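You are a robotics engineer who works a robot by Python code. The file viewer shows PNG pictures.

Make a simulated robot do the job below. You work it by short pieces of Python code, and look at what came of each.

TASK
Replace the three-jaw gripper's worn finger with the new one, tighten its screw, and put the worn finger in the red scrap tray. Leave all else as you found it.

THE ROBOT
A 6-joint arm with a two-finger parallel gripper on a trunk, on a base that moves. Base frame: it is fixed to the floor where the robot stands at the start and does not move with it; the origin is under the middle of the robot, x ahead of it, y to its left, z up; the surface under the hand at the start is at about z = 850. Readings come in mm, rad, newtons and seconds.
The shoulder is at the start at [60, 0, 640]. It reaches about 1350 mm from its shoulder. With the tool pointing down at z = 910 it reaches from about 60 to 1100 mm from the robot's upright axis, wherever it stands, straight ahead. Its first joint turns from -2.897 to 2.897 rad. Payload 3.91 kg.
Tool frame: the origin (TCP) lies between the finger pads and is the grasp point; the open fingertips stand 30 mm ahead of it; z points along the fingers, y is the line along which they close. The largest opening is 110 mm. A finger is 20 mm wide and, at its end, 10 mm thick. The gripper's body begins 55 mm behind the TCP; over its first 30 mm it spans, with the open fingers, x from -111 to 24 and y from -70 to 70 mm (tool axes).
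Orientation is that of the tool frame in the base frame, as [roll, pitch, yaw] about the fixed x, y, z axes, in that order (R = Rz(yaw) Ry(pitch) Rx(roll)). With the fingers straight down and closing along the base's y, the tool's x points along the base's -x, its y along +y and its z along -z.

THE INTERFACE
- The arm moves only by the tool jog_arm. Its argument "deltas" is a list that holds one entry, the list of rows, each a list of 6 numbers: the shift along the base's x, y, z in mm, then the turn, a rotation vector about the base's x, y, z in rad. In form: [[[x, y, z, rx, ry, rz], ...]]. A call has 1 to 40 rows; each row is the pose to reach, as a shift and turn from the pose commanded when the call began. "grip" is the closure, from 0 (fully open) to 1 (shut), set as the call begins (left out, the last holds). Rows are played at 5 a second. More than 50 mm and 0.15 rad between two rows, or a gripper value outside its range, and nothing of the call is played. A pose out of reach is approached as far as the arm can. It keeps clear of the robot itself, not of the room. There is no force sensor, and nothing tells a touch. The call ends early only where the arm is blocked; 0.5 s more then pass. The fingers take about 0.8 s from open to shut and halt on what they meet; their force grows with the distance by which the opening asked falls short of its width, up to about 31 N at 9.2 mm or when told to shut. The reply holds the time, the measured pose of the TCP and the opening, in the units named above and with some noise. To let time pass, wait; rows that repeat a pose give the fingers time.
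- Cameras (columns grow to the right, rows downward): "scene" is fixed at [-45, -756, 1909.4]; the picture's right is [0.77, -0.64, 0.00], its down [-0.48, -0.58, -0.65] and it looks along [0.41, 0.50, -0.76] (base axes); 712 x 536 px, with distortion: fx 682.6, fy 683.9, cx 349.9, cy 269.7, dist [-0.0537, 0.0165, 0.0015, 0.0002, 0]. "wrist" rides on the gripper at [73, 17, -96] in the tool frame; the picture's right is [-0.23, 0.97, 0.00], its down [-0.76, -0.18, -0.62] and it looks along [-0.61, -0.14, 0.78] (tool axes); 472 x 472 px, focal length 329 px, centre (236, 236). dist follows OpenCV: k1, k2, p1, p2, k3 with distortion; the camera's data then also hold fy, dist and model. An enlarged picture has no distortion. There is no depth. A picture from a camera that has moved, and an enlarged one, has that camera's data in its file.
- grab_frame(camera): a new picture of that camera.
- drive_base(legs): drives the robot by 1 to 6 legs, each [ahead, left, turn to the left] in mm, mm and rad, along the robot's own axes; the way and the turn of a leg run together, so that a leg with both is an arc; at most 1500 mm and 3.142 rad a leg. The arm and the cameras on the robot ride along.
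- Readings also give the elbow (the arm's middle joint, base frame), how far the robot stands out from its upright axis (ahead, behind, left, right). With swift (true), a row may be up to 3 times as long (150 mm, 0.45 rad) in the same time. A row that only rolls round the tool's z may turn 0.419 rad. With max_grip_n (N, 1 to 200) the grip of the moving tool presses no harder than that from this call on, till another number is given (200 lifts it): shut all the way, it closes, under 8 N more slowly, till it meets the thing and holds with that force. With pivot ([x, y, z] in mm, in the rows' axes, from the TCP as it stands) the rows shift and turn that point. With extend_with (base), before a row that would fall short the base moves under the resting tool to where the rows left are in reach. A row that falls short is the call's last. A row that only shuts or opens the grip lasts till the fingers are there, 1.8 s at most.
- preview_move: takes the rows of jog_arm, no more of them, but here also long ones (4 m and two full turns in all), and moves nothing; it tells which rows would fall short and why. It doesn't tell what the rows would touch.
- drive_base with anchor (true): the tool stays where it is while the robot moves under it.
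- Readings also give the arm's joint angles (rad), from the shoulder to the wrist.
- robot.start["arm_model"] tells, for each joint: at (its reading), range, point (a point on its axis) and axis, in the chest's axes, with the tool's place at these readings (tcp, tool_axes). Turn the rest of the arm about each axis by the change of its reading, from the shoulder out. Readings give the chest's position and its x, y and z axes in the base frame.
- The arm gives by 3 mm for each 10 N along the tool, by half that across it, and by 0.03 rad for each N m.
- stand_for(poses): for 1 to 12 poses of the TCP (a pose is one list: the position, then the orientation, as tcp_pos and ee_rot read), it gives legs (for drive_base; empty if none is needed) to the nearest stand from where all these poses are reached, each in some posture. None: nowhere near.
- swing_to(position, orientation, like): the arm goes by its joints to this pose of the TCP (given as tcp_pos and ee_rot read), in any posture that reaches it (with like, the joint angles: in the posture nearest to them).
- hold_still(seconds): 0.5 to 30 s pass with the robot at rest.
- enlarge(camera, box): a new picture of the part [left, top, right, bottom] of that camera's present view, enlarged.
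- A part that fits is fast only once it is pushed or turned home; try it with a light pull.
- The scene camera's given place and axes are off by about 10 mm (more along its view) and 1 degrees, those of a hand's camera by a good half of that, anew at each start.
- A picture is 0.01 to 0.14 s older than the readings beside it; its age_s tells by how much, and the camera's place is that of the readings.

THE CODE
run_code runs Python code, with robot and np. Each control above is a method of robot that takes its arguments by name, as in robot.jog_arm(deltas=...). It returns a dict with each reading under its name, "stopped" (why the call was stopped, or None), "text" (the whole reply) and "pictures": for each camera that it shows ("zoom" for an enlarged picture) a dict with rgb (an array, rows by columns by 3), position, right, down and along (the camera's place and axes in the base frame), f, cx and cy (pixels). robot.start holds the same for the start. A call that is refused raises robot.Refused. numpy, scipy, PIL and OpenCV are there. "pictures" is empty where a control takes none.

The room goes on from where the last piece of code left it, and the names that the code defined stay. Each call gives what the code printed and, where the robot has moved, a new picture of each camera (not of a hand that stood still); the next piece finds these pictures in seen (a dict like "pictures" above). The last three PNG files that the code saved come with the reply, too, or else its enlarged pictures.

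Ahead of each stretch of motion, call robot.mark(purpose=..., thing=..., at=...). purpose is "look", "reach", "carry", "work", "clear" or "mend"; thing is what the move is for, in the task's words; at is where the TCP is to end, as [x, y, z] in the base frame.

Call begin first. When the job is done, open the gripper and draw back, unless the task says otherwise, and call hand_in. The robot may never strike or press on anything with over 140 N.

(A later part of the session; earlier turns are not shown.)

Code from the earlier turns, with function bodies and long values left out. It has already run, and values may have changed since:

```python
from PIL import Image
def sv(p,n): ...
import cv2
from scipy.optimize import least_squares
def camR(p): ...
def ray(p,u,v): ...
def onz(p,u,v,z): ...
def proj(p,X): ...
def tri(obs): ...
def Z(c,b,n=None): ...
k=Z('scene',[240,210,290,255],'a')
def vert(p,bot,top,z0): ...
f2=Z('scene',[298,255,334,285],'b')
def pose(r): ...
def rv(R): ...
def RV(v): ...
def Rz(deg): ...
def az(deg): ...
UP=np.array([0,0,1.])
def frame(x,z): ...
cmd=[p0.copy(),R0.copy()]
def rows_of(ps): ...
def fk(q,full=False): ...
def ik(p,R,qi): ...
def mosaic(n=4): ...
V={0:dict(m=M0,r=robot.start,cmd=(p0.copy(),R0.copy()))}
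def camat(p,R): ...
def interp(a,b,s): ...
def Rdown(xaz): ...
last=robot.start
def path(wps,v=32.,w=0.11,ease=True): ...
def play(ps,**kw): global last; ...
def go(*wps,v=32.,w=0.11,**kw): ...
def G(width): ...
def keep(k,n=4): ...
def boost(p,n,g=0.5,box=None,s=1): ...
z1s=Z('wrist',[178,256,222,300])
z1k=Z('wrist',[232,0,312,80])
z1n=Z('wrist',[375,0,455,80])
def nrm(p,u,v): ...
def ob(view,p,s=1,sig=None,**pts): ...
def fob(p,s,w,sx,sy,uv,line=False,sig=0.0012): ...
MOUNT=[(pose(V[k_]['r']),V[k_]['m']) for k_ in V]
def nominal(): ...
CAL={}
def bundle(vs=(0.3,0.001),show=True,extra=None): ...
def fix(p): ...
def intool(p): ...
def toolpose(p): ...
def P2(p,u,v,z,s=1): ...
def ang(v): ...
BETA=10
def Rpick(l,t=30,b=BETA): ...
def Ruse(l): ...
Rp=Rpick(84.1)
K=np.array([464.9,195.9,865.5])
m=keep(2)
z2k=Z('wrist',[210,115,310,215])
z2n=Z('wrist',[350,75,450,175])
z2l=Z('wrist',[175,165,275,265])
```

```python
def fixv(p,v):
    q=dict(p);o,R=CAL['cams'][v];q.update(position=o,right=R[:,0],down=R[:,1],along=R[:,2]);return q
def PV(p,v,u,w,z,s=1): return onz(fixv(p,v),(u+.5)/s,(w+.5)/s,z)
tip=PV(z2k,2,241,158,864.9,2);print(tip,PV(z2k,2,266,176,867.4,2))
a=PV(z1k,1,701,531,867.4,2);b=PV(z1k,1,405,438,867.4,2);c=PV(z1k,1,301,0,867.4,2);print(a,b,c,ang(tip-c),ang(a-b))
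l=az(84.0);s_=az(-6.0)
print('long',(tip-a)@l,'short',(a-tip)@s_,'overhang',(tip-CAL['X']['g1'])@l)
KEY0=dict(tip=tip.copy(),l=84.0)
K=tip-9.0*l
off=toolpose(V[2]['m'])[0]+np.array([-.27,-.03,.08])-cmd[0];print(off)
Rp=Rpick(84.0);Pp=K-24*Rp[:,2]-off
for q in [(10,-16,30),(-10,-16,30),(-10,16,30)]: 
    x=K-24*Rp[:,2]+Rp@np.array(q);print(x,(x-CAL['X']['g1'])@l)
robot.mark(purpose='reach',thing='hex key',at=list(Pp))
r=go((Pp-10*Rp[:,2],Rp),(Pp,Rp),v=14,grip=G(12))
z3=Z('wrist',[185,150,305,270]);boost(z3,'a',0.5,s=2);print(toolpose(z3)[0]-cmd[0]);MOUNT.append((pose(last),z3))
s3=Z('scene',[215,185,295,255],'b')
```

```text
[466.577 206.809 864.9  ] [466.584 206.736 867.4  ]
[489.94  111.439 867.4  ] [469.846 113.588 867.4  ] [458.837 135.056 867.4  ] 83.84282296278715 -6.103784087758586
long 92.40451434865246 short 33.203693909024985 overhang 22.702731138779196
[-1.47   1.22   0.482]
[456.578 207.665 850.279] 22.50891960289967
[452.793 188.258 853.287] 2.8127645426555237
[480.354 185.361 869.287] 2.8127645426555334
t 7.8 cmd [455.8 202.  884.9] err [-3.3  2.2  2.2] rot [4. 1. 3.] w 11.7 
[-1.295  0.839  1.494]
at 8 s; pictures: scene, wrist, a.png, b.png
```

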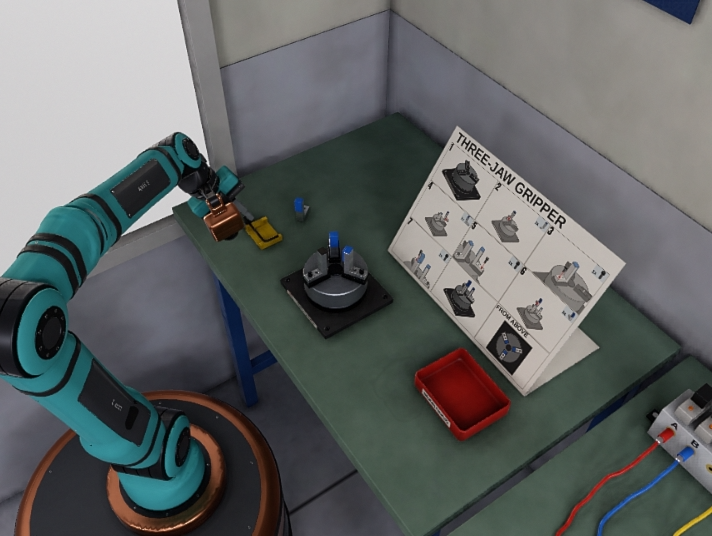

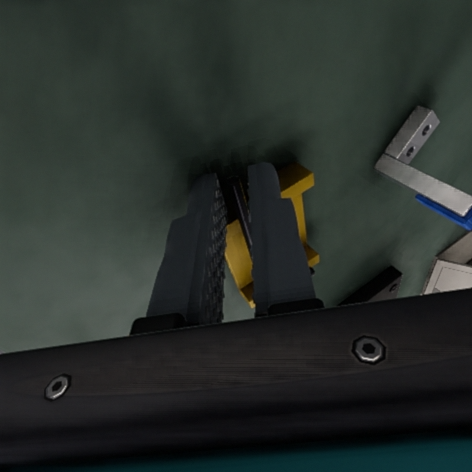

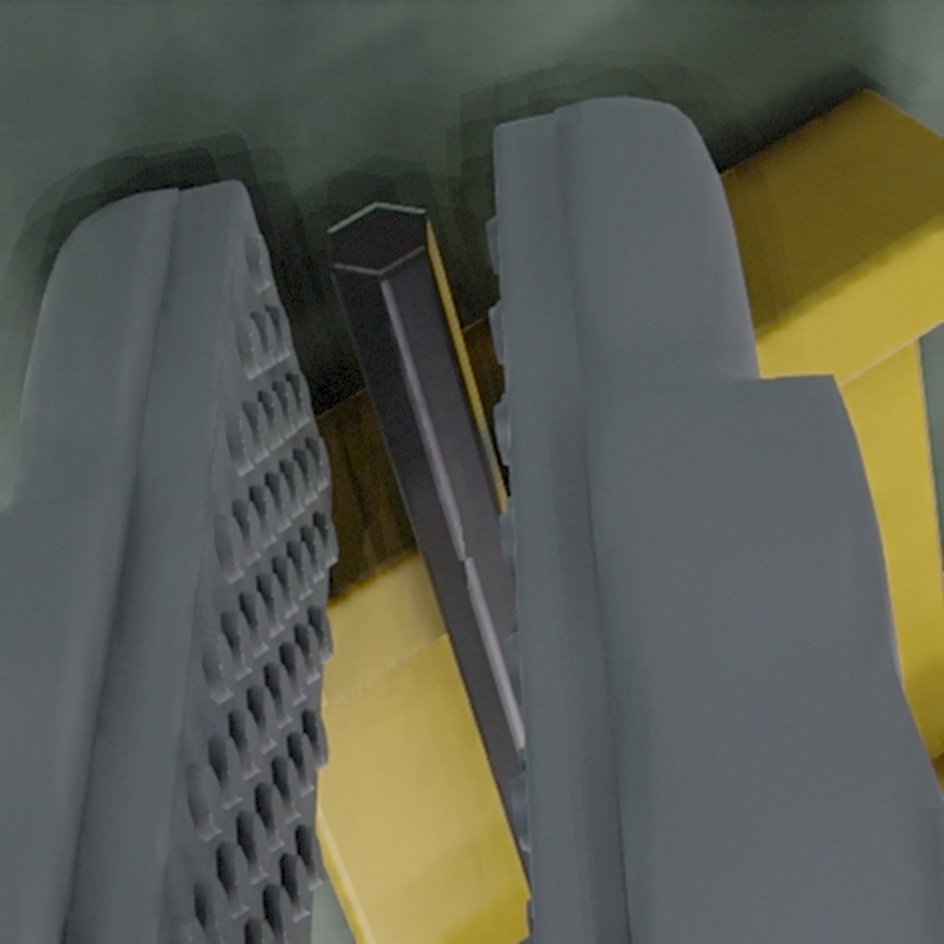

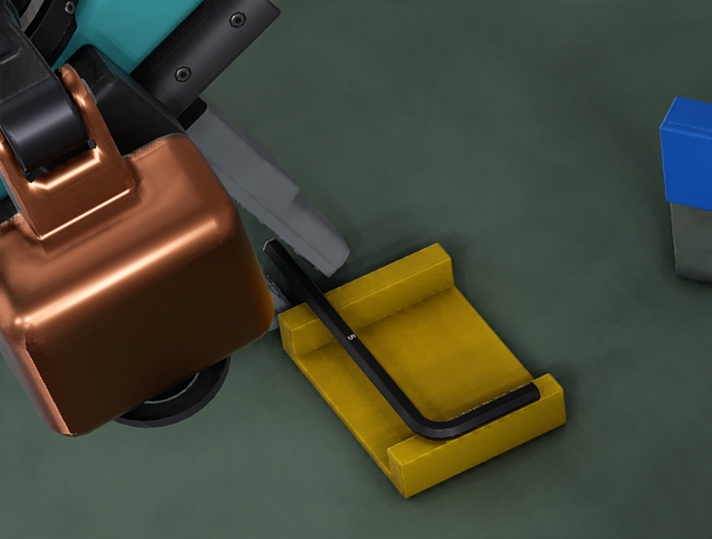

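```python
T3=intool(z3)
print('expected px',proj(T3,np.array([8.86,0,22.44]))*2)
tp,tR=toolpose(z3);print('tip in tool by pose',tR.T@(KEY0['tip']-tp),proj(fix(z3),KEY0['tip'])*2)
def onplane(p,u,v,n,c,s=1):
    o,d=ray(p,(u+.5)/s,(v+.5)/s);n=np.array(n,float);return o+d*(c-o@n)/(d@n)
lt=Rp.T@l
print(onplane(T3,380,240,lt,lt@np.array([8.86,0,22.44]),2))
for q in [(9.76,-6.7,30),(9.76,6.7,30)]: print(proj(T3,np.array(q))*2)
```

```text
expected px [366.285 241.042]
tip in tool by pose [ 9.3   -0.569 23.157] [353.362 228.539]
[ 8.829  0.718 22.262]
[239.761 179.936]
[492.397 127.594]
at 8 s; pictures: none, as the robot has not moved
```

```python
Pp=cmd[0]+0.7*Rp[:,1];KEY0['cmd']=(Pp.copy(),Rp.copy())
play([(Pp,Rp)]*3,grip=1.0)
z4=Z('wrist',[185,150,305,270]);boost(z4,'a',0.5,s=2)
robot.mark(purpose='carry',thing='hex key',at=[350,-55,1000])
go((Pp+[0,0,15],Rp),(Pp+[-5,-5,60],Rp),v=22)
z5=Z('wrist',[215,160,335,280]);boost(z5,'b',0.5,s=2);MOUNT.append((pose(last),z5))
s5=Z('scene',[215,165,295,235],'c')
```

```text
t 8.8 cmd [456.4 202.  885.2] err [-3.6  1.7  1.9] rot [2. 1. 3.] w 4.0 
t 10.1 cmd [451.4 197.  945.2] err [-3.2  1.1  0.7] rot [4. 1. 3.] w 4.0
at 10 s; pictures: scene, wrist, a.png, b.png, c.png
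```

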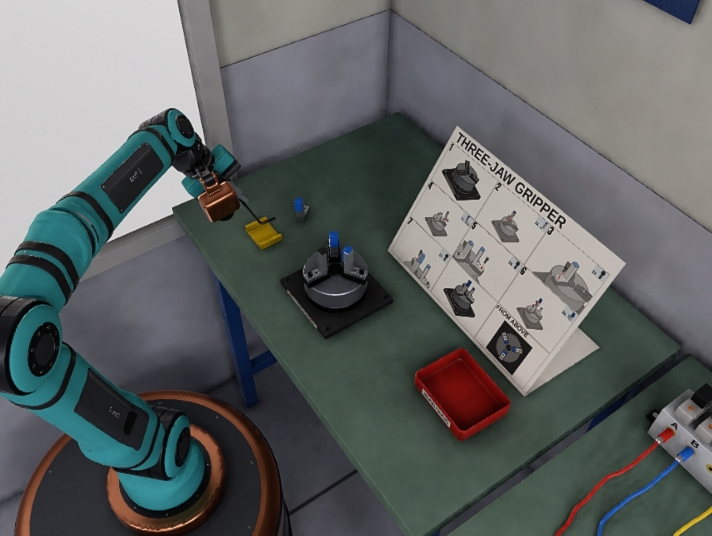

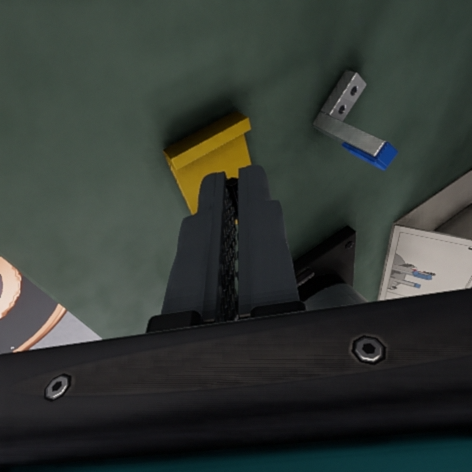

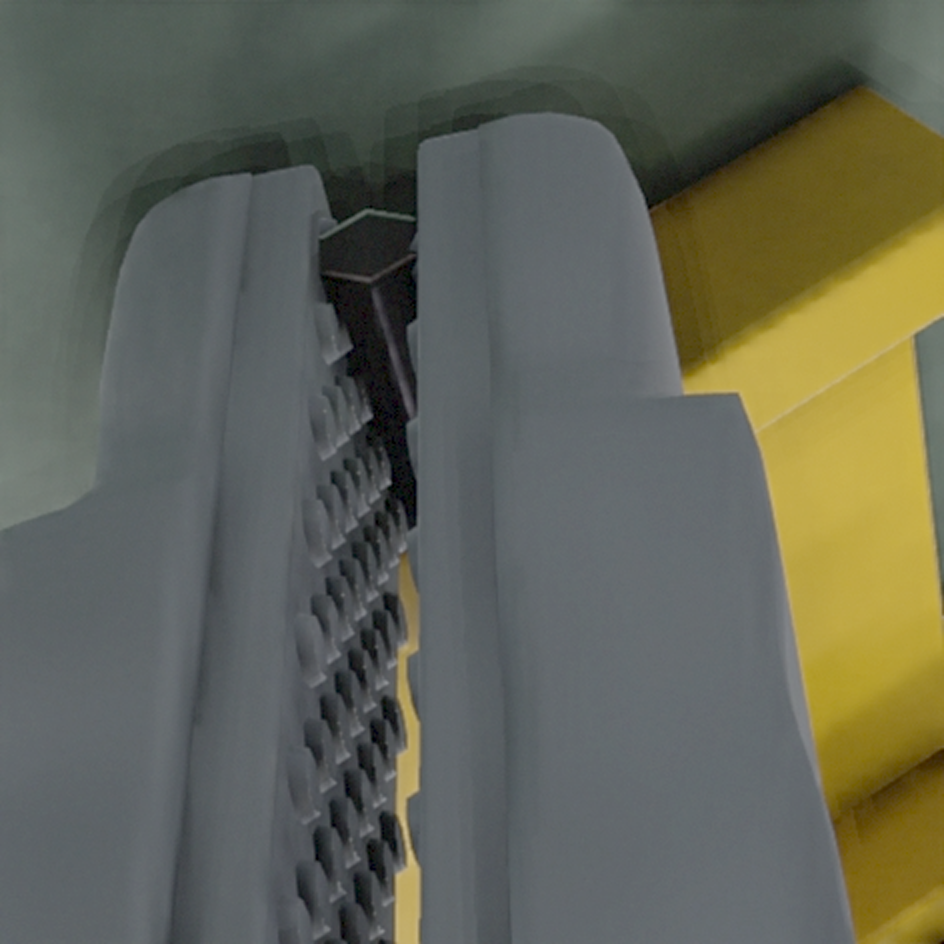

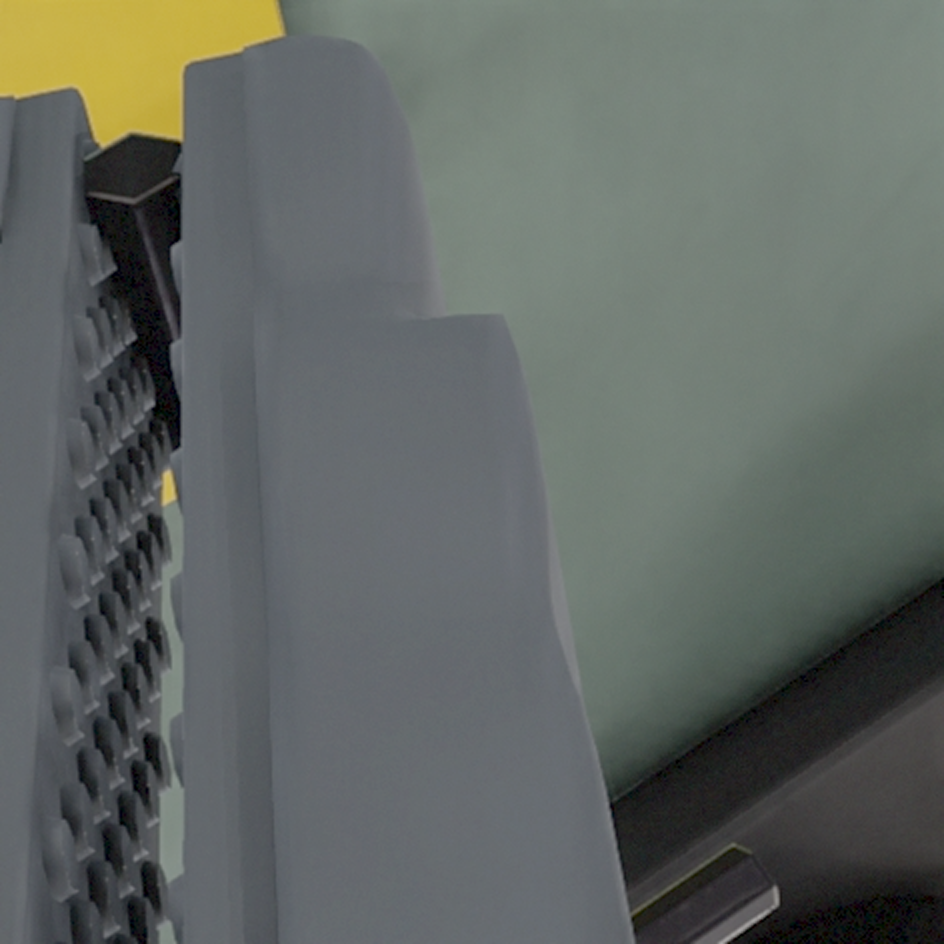

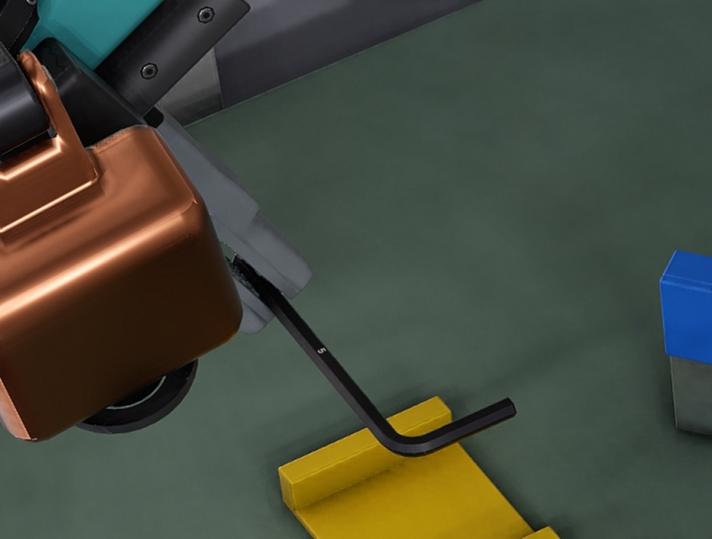

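```python
def hexpts(c,e1,e2,r=2.887): return np.array([c+r*(np.cos(a)*e1+np.sin(a)*e2) for a in np.radians(np.arange(0,360,60))])
KE=np.array([8.83,0,22.3]);Kl=Rp.T@l;Ks=Rp.T@s_
LL,SL=92.4,33.2
def overlay(p,n,polys,g=0.5,s=2,box=None):
    im=np.asarray(p['rgb']).astype(float)/255;im=(im**g*255).astype('uint8');im=np.ascontiguousarray(cv2.resize(im,None,fx=s,fy=s,interpolation=cv2.INTER_CUBIC))
    cols=[(255,0,0),(0,255,0),(0,200,255),(255,255,0),(255,0,255)]
    for i,P in enumerate(polys):
        uv=np.atleast_2d(proj(p,P))*s-0.5
        cv2.polylines(im,[np.round(uv*16).astype(np.int32)],True,cols[i%5],1,cv2.LINE_AA,4)
    if box: im=im[box[1]:box[3],box[0]:box[2]]
    Image.fromarray(im).save(n+'.png')
def keypolys(E,l,s,R=np.eye(3),t=np.zeros(3)):
    n=np.cross(l,s);T=E-LL*l+SL*s
    return [(P@R.T+t) for P in (hexpts(E,s,n),hexpts(T,l,n),np.array([E,E-LL*l,T,E-LL*l]))]
z5t=Z('wrist',[280,250,330,290]);overlay(intool(z5t),'a',keypolys(KE,Kl,Ks))
tp,tR=toolpose(z5);overlay(fix(s5),'b',keypolys(KE,Kl,Ks,tR,tp))
Sx=CAL['X']['w_scr']
cs=[(fix(f2),np.array([(261.7,307.0),(282.5,313.7),(243,318.3),(285.3,332.5)]),[1,0,2,-1]),(fixv(z1s,1),np.array([(298,532),(365,527),(405,486),(261,478)])/2,[4,5,6,3])]
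def f(x):
    return np.concatenate([(proj(p,np.array([Sx+x[1]*az(x[0]+60*i)+[x[3],x[4],x[2]] for i in ii]))-uv).ravel() for p,uv,ii in cs])
s=least_squares(f,[0,3,-.5,0,0]);print(s.x,s.fun.round(1))
```

```text
[ 3.775  2.962  0.08  -0.124 -0.344] [-0.8  0.1  1.5 -1.5 -0.2  1.6  3.6 -2.4 -1.1 -4.2  0.2  0.7 -2.   1.3  0.1  0.5]
at 10 s; pictures: a.png, b.png
```

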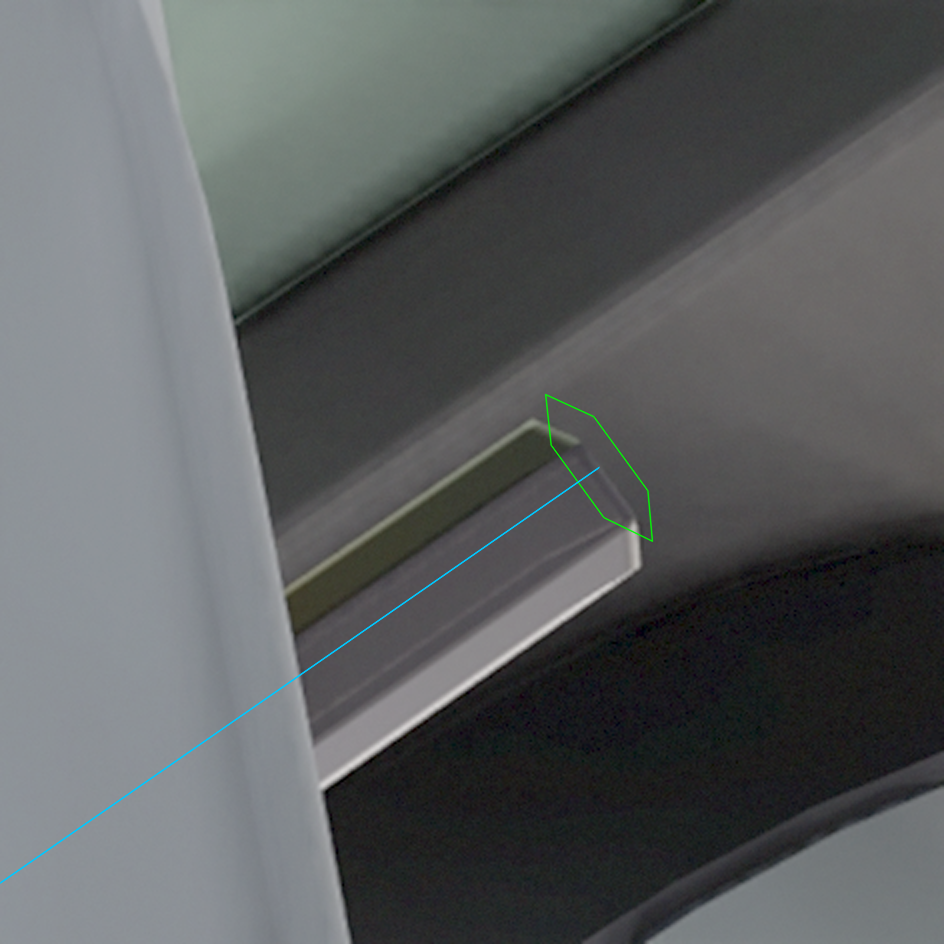

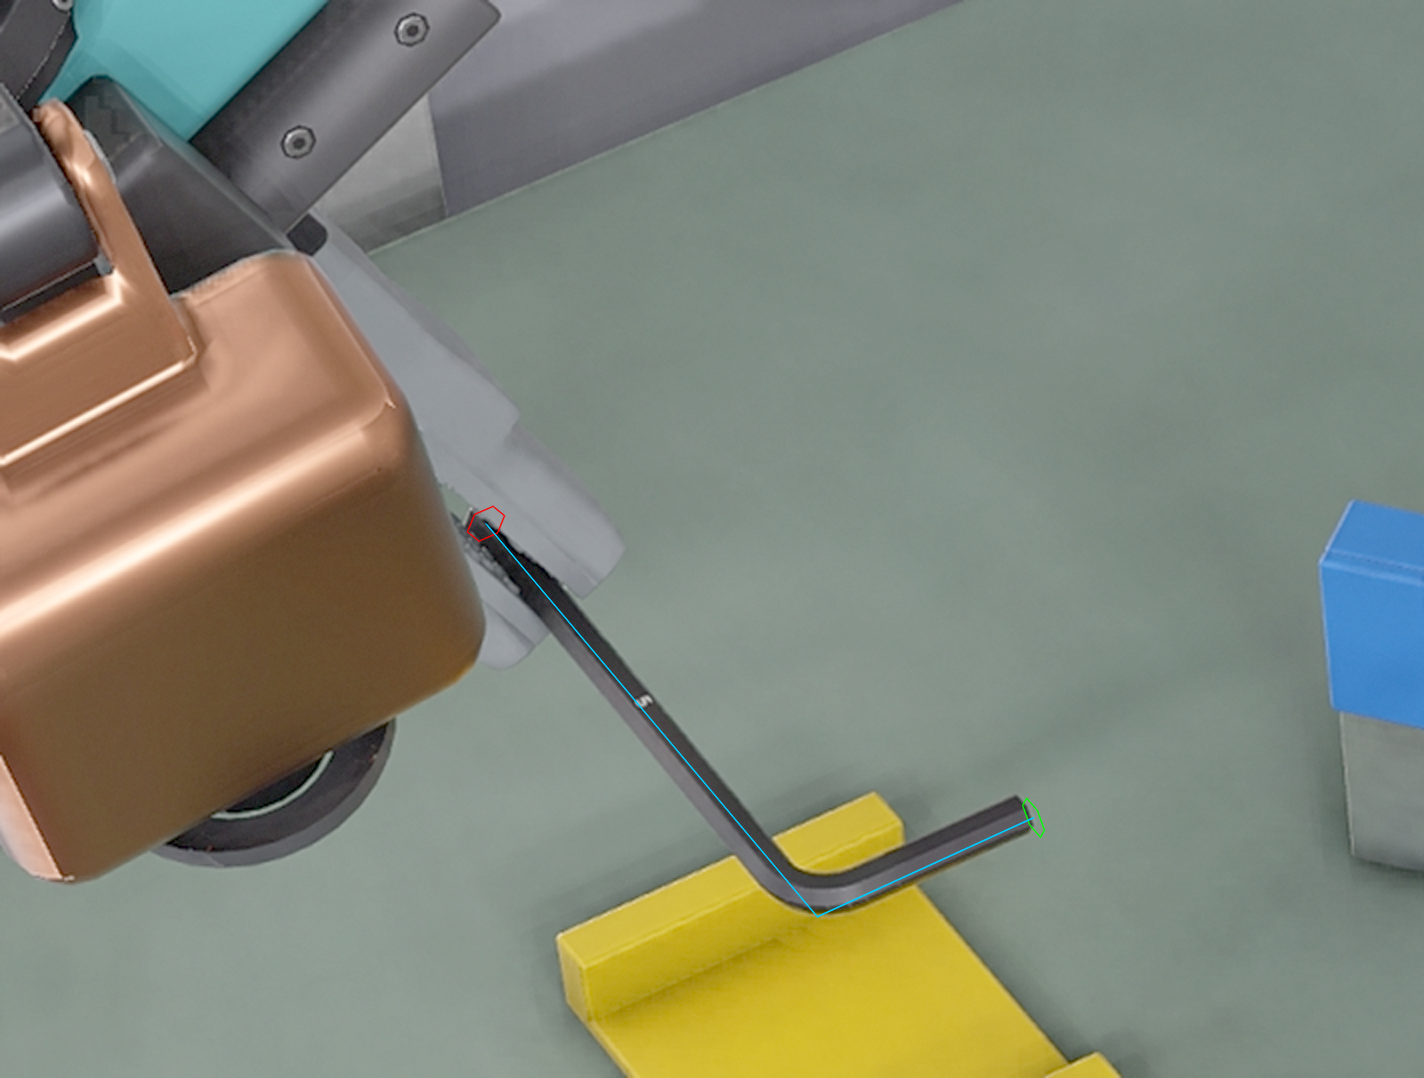

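```python
def boxpts(a,b,n=6): 
    g=np.stack(np.meshgrid(*[np.linspace(x,y,n) for x,y in zip(a,b)]),-1).reshape(-1,3);return g
def hand(w): return dict(body=boxpts((-24,-62,-125),(24,62,-55)),copper=boxpts((-111,-32,-150),(-40,32,-55)),cam=boxpts((55,-3,-125),(95,37,-85)),
    fing=np.r_[boxpts((-10,-w/2-10,3),(10,w/2+10,30)),boxpts((-10,-w/2-16,-55),(10,w/2+16,3))])
CH=np.array([486.9,-78.8,0])
def cyl(c,r,z1): return lambda P: np.hypot(np.maximum(np.linalg.norm(P[:,:2]-np.array(c)[:2],axis=1)-r,0),np.maximum(P[:,2]-z1,0))
OBST=dict(table=lambda P:P[:,2]-848.4,chuck=cyl(CH,64,932),plate=cyl(CH,112,866),p1=cyl(CH+22*az(173.8),10.5,990),p2=cyl(CH+22*az(53.8),10.5,990),p3=cyl(CH+22*az(-66.2),10.5,990),newf=cyl([565,133],12,909))
def clear(ps,w,extra={}):
    H=dict(hand(w),**extra);best={}
    for i,(p,R) in enumerate(ps):
        for hn,Pt in H.items():
            W=Pt@R.T+p
            for on,fn in OBST.items():
                d=fn(W).min()
                if d<best.get(hn,(1e9,))[0]: best[hn]=(round(float(d),1),on,i)
    return best
KT=KE-LL*Kl+SL*Ks+np.array([0,-.5,-.3])
def Rkey(lz):
    """tool rotation with the key's short leg down and long leg toward azimuth lz"""
    return frame(az(lz),-UP)@frame(Kl,Ks).T
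def keyat(tip,lz): R=Rkey(lz);return (np.array(tip)-R@KT-off,R)
off=np.array([-1.3,1.0,0.8])
end=keyat(Sx+[0,0,14],184)
mid=interp((cmd[0],cmd[1]),end,0.55);mid=(mid[0]+[-12,0,32],mid[1])
pre=keyat(Sx+[-3,3,30],184)
ps=path([mid,pre,end])
kp=np.r_[np.linspace(KE,KE-LL*Kl,10),np.linspace(KE-LL*Kl,KT,6)]
print(len(ps),clear(ps,5,dict(key=kp)));print([(p+R@KT).round().tolist() for p,R in ps])
print(robot.preview_move(deltas=[rows_of(ps+[keyat(Sx,a) for a in (200,215,230,244)])])['text'])
```

```text
23 {'body': (109.8, 'chuck', 22), 'copper': (92.7, 'p1', 22), 'cam': (153.9, 'table', 0), 'fing': (66.1, 'table', 0), 'key': (16.0, 'p1', 22)}
[[486.0, 99.0, 929.0], [485.0, 93.0, 935.0], [484.0, 85.0, 941.0], [483.0, 76.0, 947.0], [482.0, 67.0, 954.0], [481.0, 58.0, 961.0], [480.0, 49.0, 968.0], [478.0, 40.0, 975.0], [476.0, 30.0, 981.0], [474.0, 21.0, 987.0], [471.0, 12.0, 992.0], [468.0, 3.0, 997.0], [466.0, -6.0, 996.0], [464.0, -14.0, 995.0], [461.0, -22.0, 993.0], [458.0, -30.0, 990.0], [454.0, -38.0, 987.0], [451.0, -46.0, 985.0], [447.0, -53.0, 982.0], [443.0, -60.0, 979.0], [439.0, -66.0, 977.0], [436.0, -72.0, 974.0], [439.0, -74.0, 959.0]]
every row is in reach
at 10 s; pictures: scene, wrist
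```

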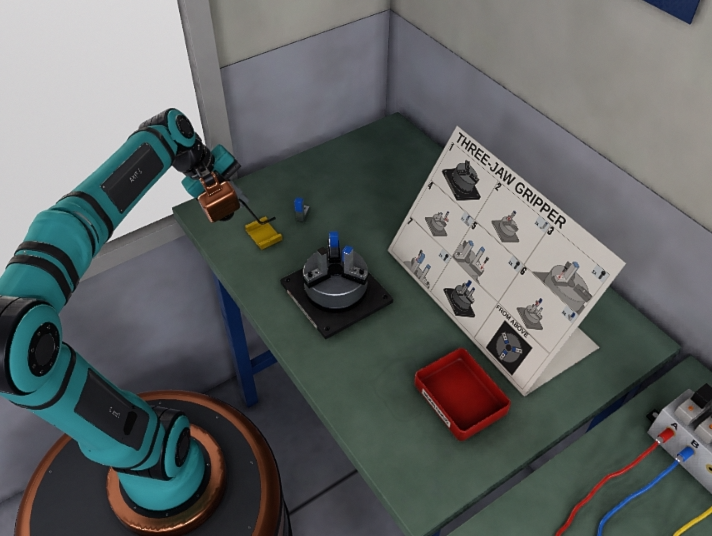

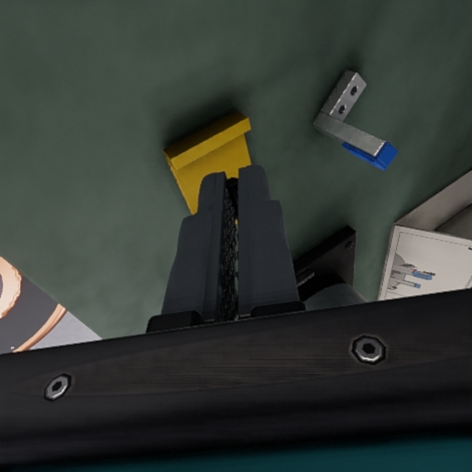

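```python
end=keyat(Sx+[0,0,7],184)
robot.mark(purpose='carry',thing='hex key',at=list(end[0]))
play(path([mid,keyat(Sx+[-4,3,26],184),keyat(Sx+[0,0,13],184)])+[end])
def look2(wb,sb,g=0.5):
    w=Z('wrist',wb);s=Z('scene',sb);boost(w,'a',g,s=2);boost(s,'b',g,s=2);MOUNT.append((pose(last),w));tp,tR=toolpose(w);print('off',(tp-cmd[0]).round(2),(rv(tR@cmd[1].T)*1e3).round(1));return w,s
w6,s6=look2([280,225,360,305],[285,232,345,287])
```

```text
t 15.8 cmd [349.8 -60.2 995.9] err [-3.2  0.5  1.6] rot [-1. -2. -2.] w 4.0 
off [-3.23  0.65  1.62] [-2.4 -3.1  0. ]
at 16 s; pictures: scene, wrist, a.png, b.png
```

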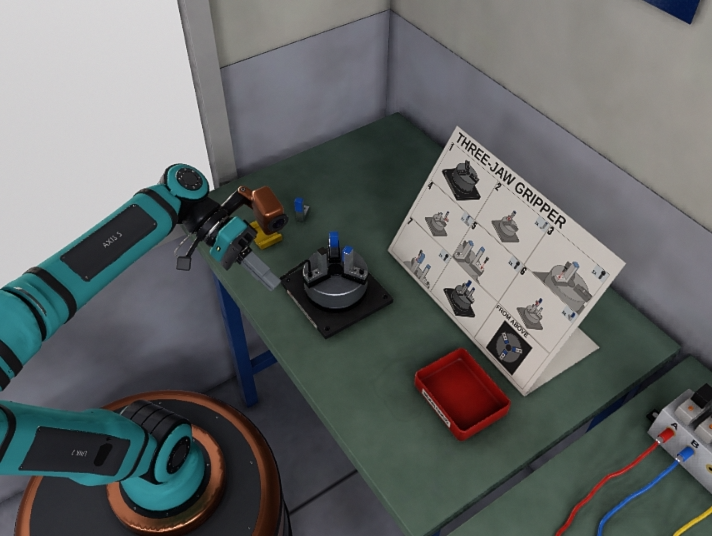

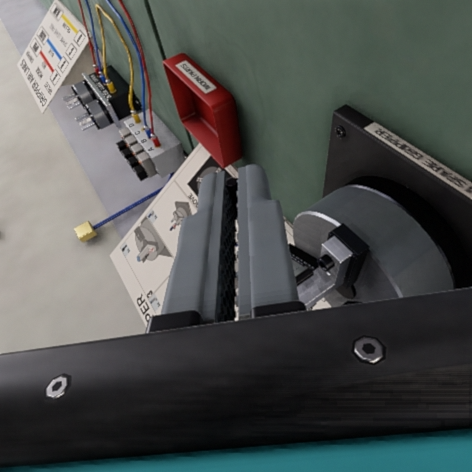

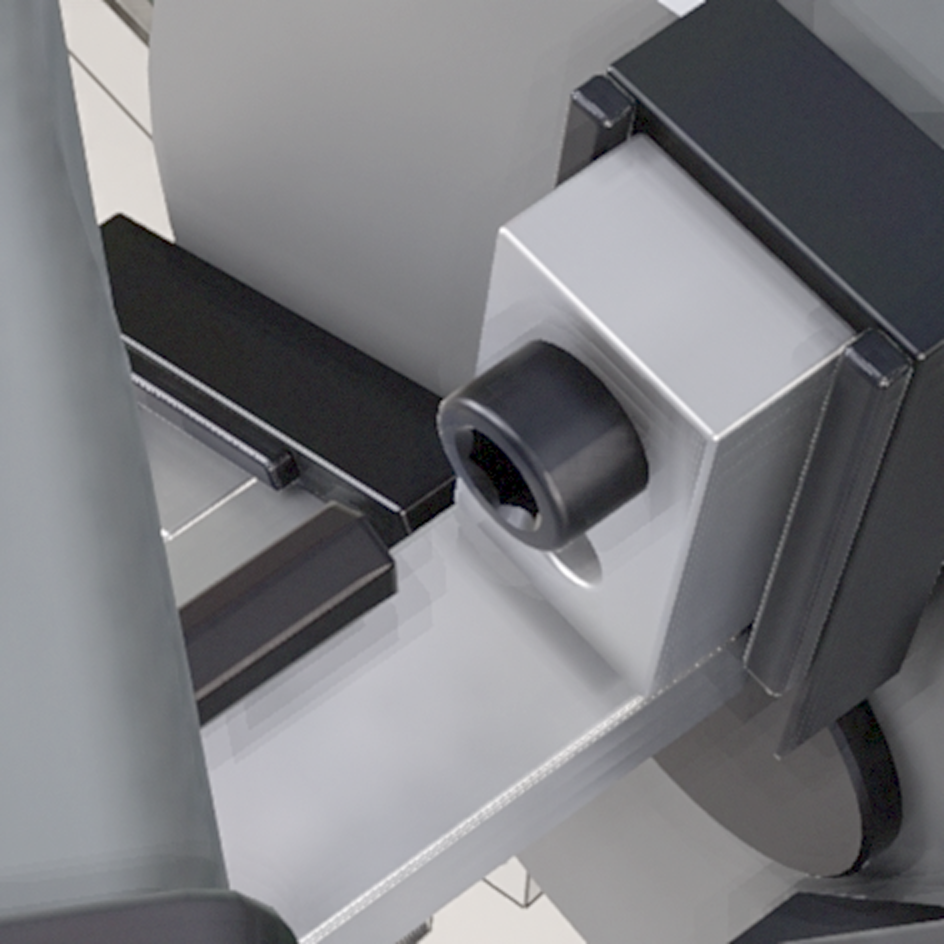

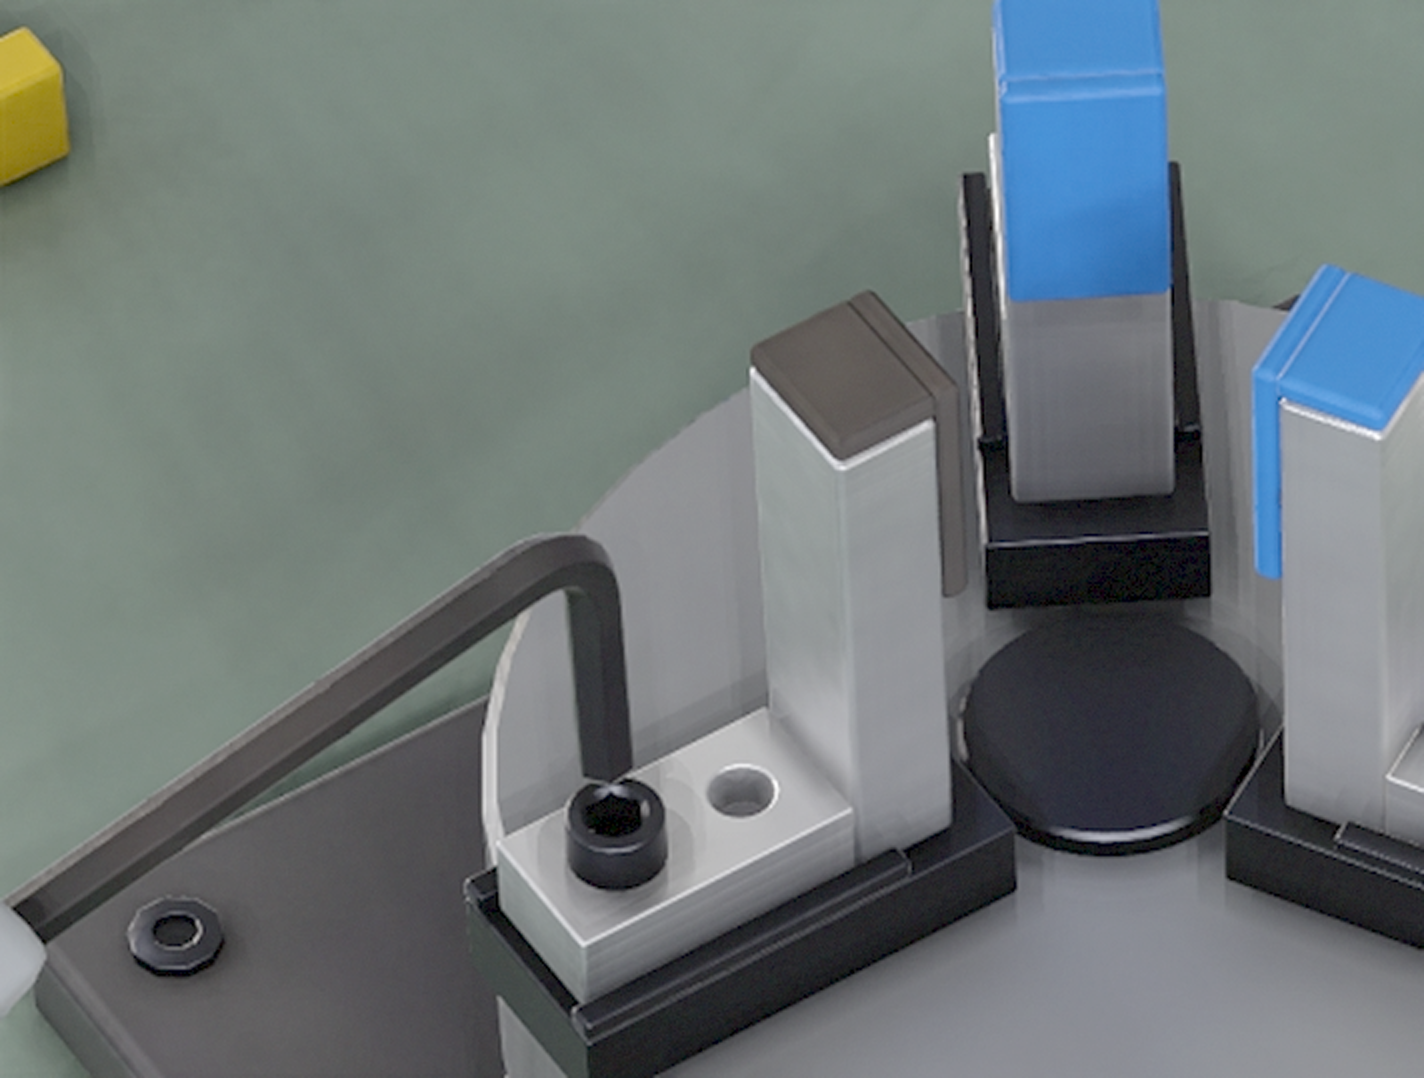

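```python
ob(6,w6,2,w_ey=(715,440),w_em=(501,230),w_py=(648,697),w_scr=(501,473))
bundle(show=False);print({k_:CAL['X'][k_] for k_ in ('w_scr','w_ey','w_em','w_py','w_pin')},CAL['tt'],CAL['dw'])
Sx=CAL['X']['w_scr']
W6=fixv(w6,6);S6=fix(s6)
T,res=tri([(W6,365/2,548/2),(S6,609/2,762.5/2)]);print(T,res,T-Sx)
def circ(c,r,n=32): return np.array([c+r*az(a) for a in np.arange(n)*360/n])
def scrpolys(c,phi): return [circ(c,4.6),circ(c-[0,0,6],5),hexpts(c-[0,0,.3],az(phi),az(phi+90),2.95)]
def tippolys(T,lz): return [hexpts(T,az(lz),az(lz+90)),np.array([T,T+[0,0,33.2],T+[0,0,33.2]+92*az(lz),T+[0,0,33.2]])]
w6b=Z('wrist',[300,248,340,288]);s6b=Z('scene',[298,255,326,282])
overlay(fixv(w6b,6),'a',scrpolys(Sx,4)+tippolys(T,184));overlay(fix(s6b),'b',scrpolys(Sx,4)+tippolys(T,184));overlay(S6,'c',tippolys(T,184))
```

```text
{'w_scr': array([436.885, -73.204, 945.145]), 'w_ey': array([428.99 , -64.461, 939.246]), 'w_em': array([427.35 , -80.059, 939.304]), 'w_py': array([459.39 , -67.552, 939.232]), 'w_pin': array([450.802, -74.623, 939.344])} [ 69.532  17.067 -91.191] [-0.    -0.007 -0.007]
[435.99  -73.792 953.872] [0.03, 0.03] [-0.895 -0.588  8.727]
at 16 s; pictures: a.png, b.png, c.png
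```

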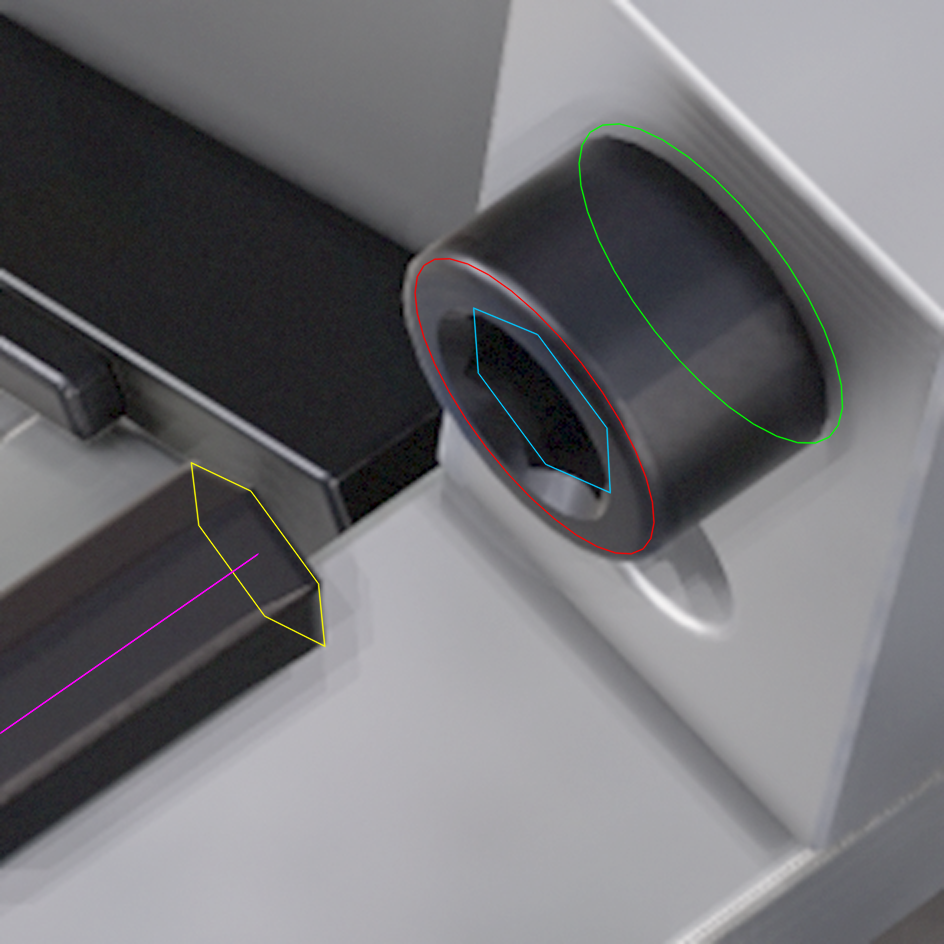

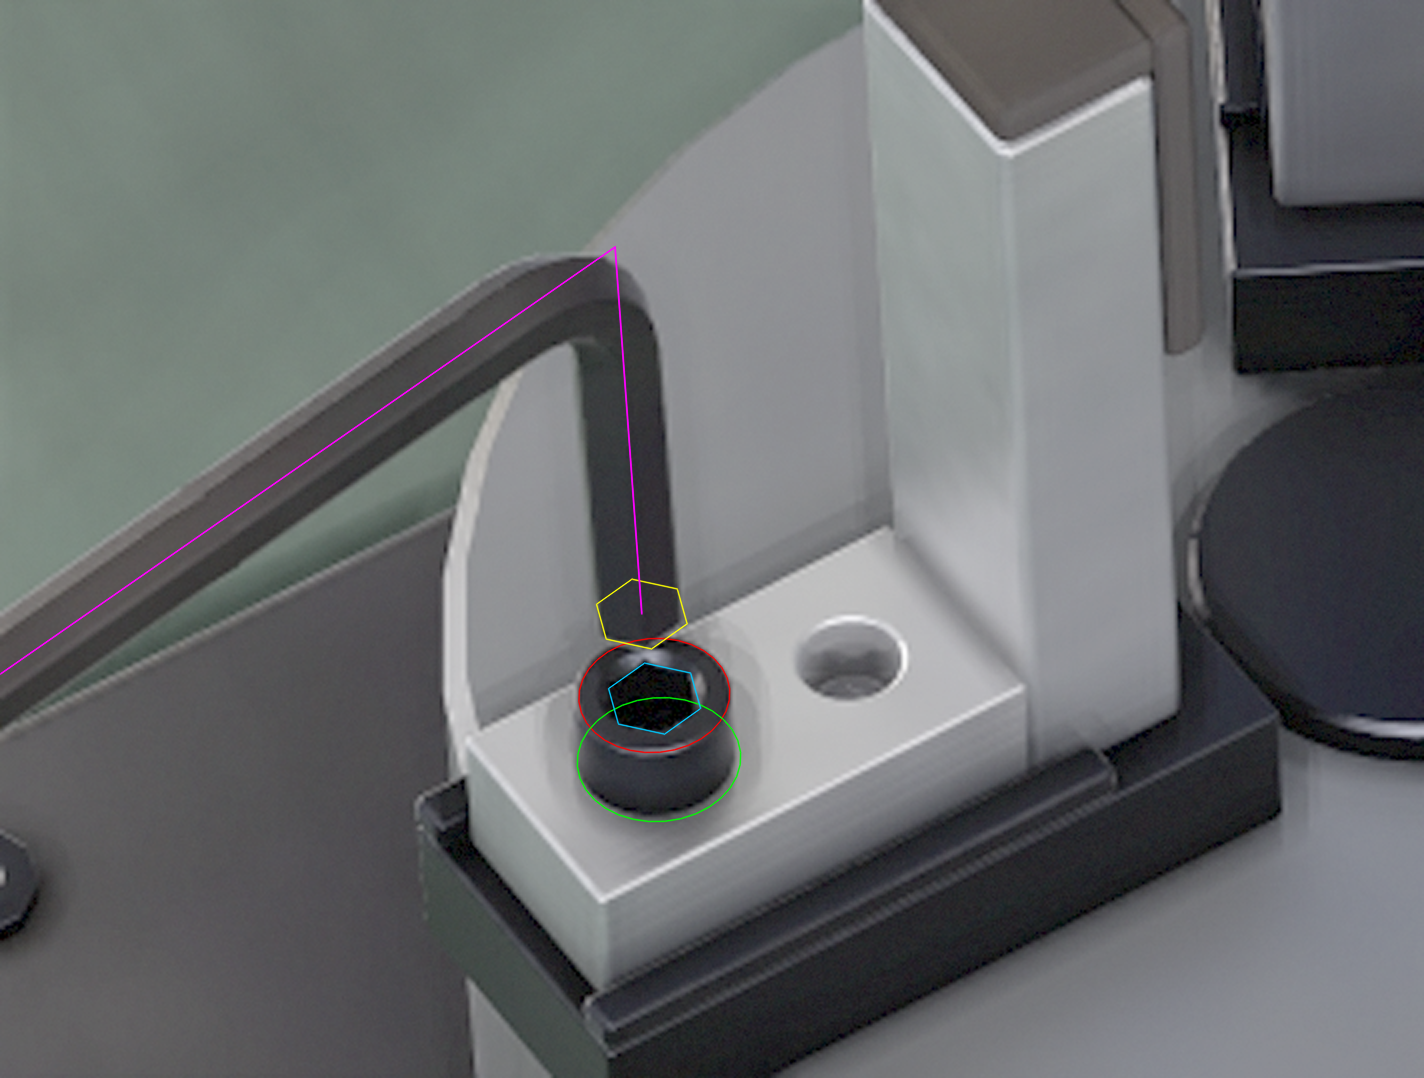

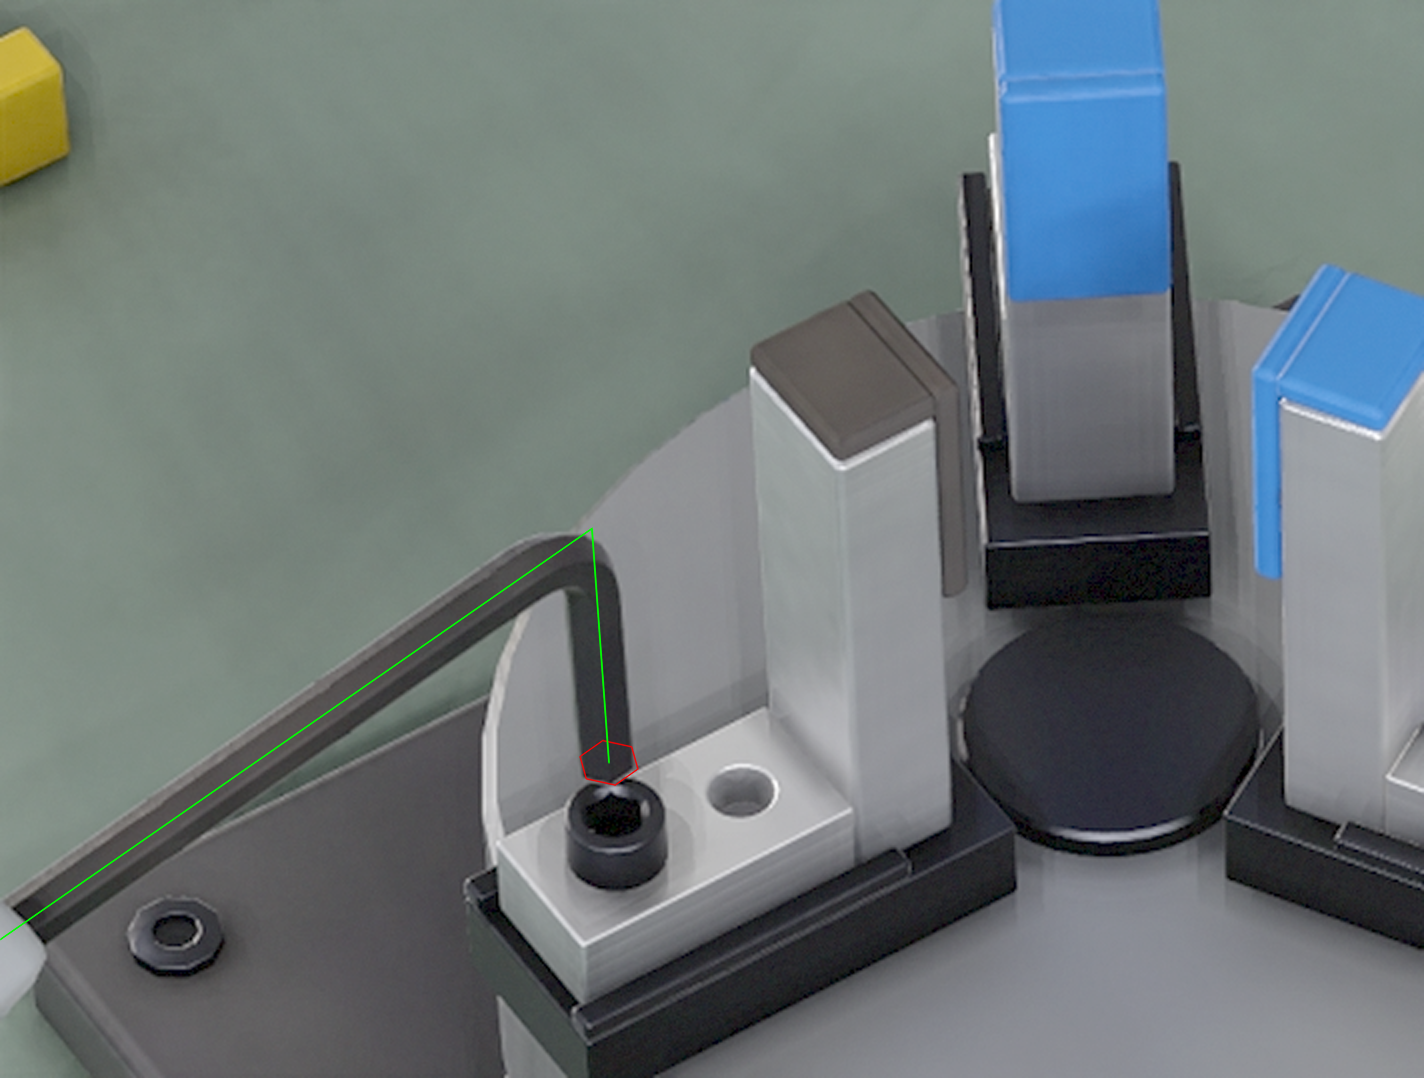

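```python
robot.mark(purpose='work',thing="worn finger's screw",at=list(cmd[0]+[.9,.6,-12]))
c0,Rk=cmd[0].copy(),cmd[1].copy()
play([(c0+[.7,.5,-4],Rk),(c0+[.9,.6,-7.5],Rk)])
w7,s7=look2([295,248,335,288],[298,255,326,282])
```

```text
t 16.6 cmd [350.7 -59.6 988.4] err [-2.2  0.6  1.7] rot [-1. -4. -3.] w 4.0 
off [-1.84  0.26  2.34] [-0.6 -3.6 -0.4]
at 17 s; pictures: scene, wrist, a.png, b.png
```

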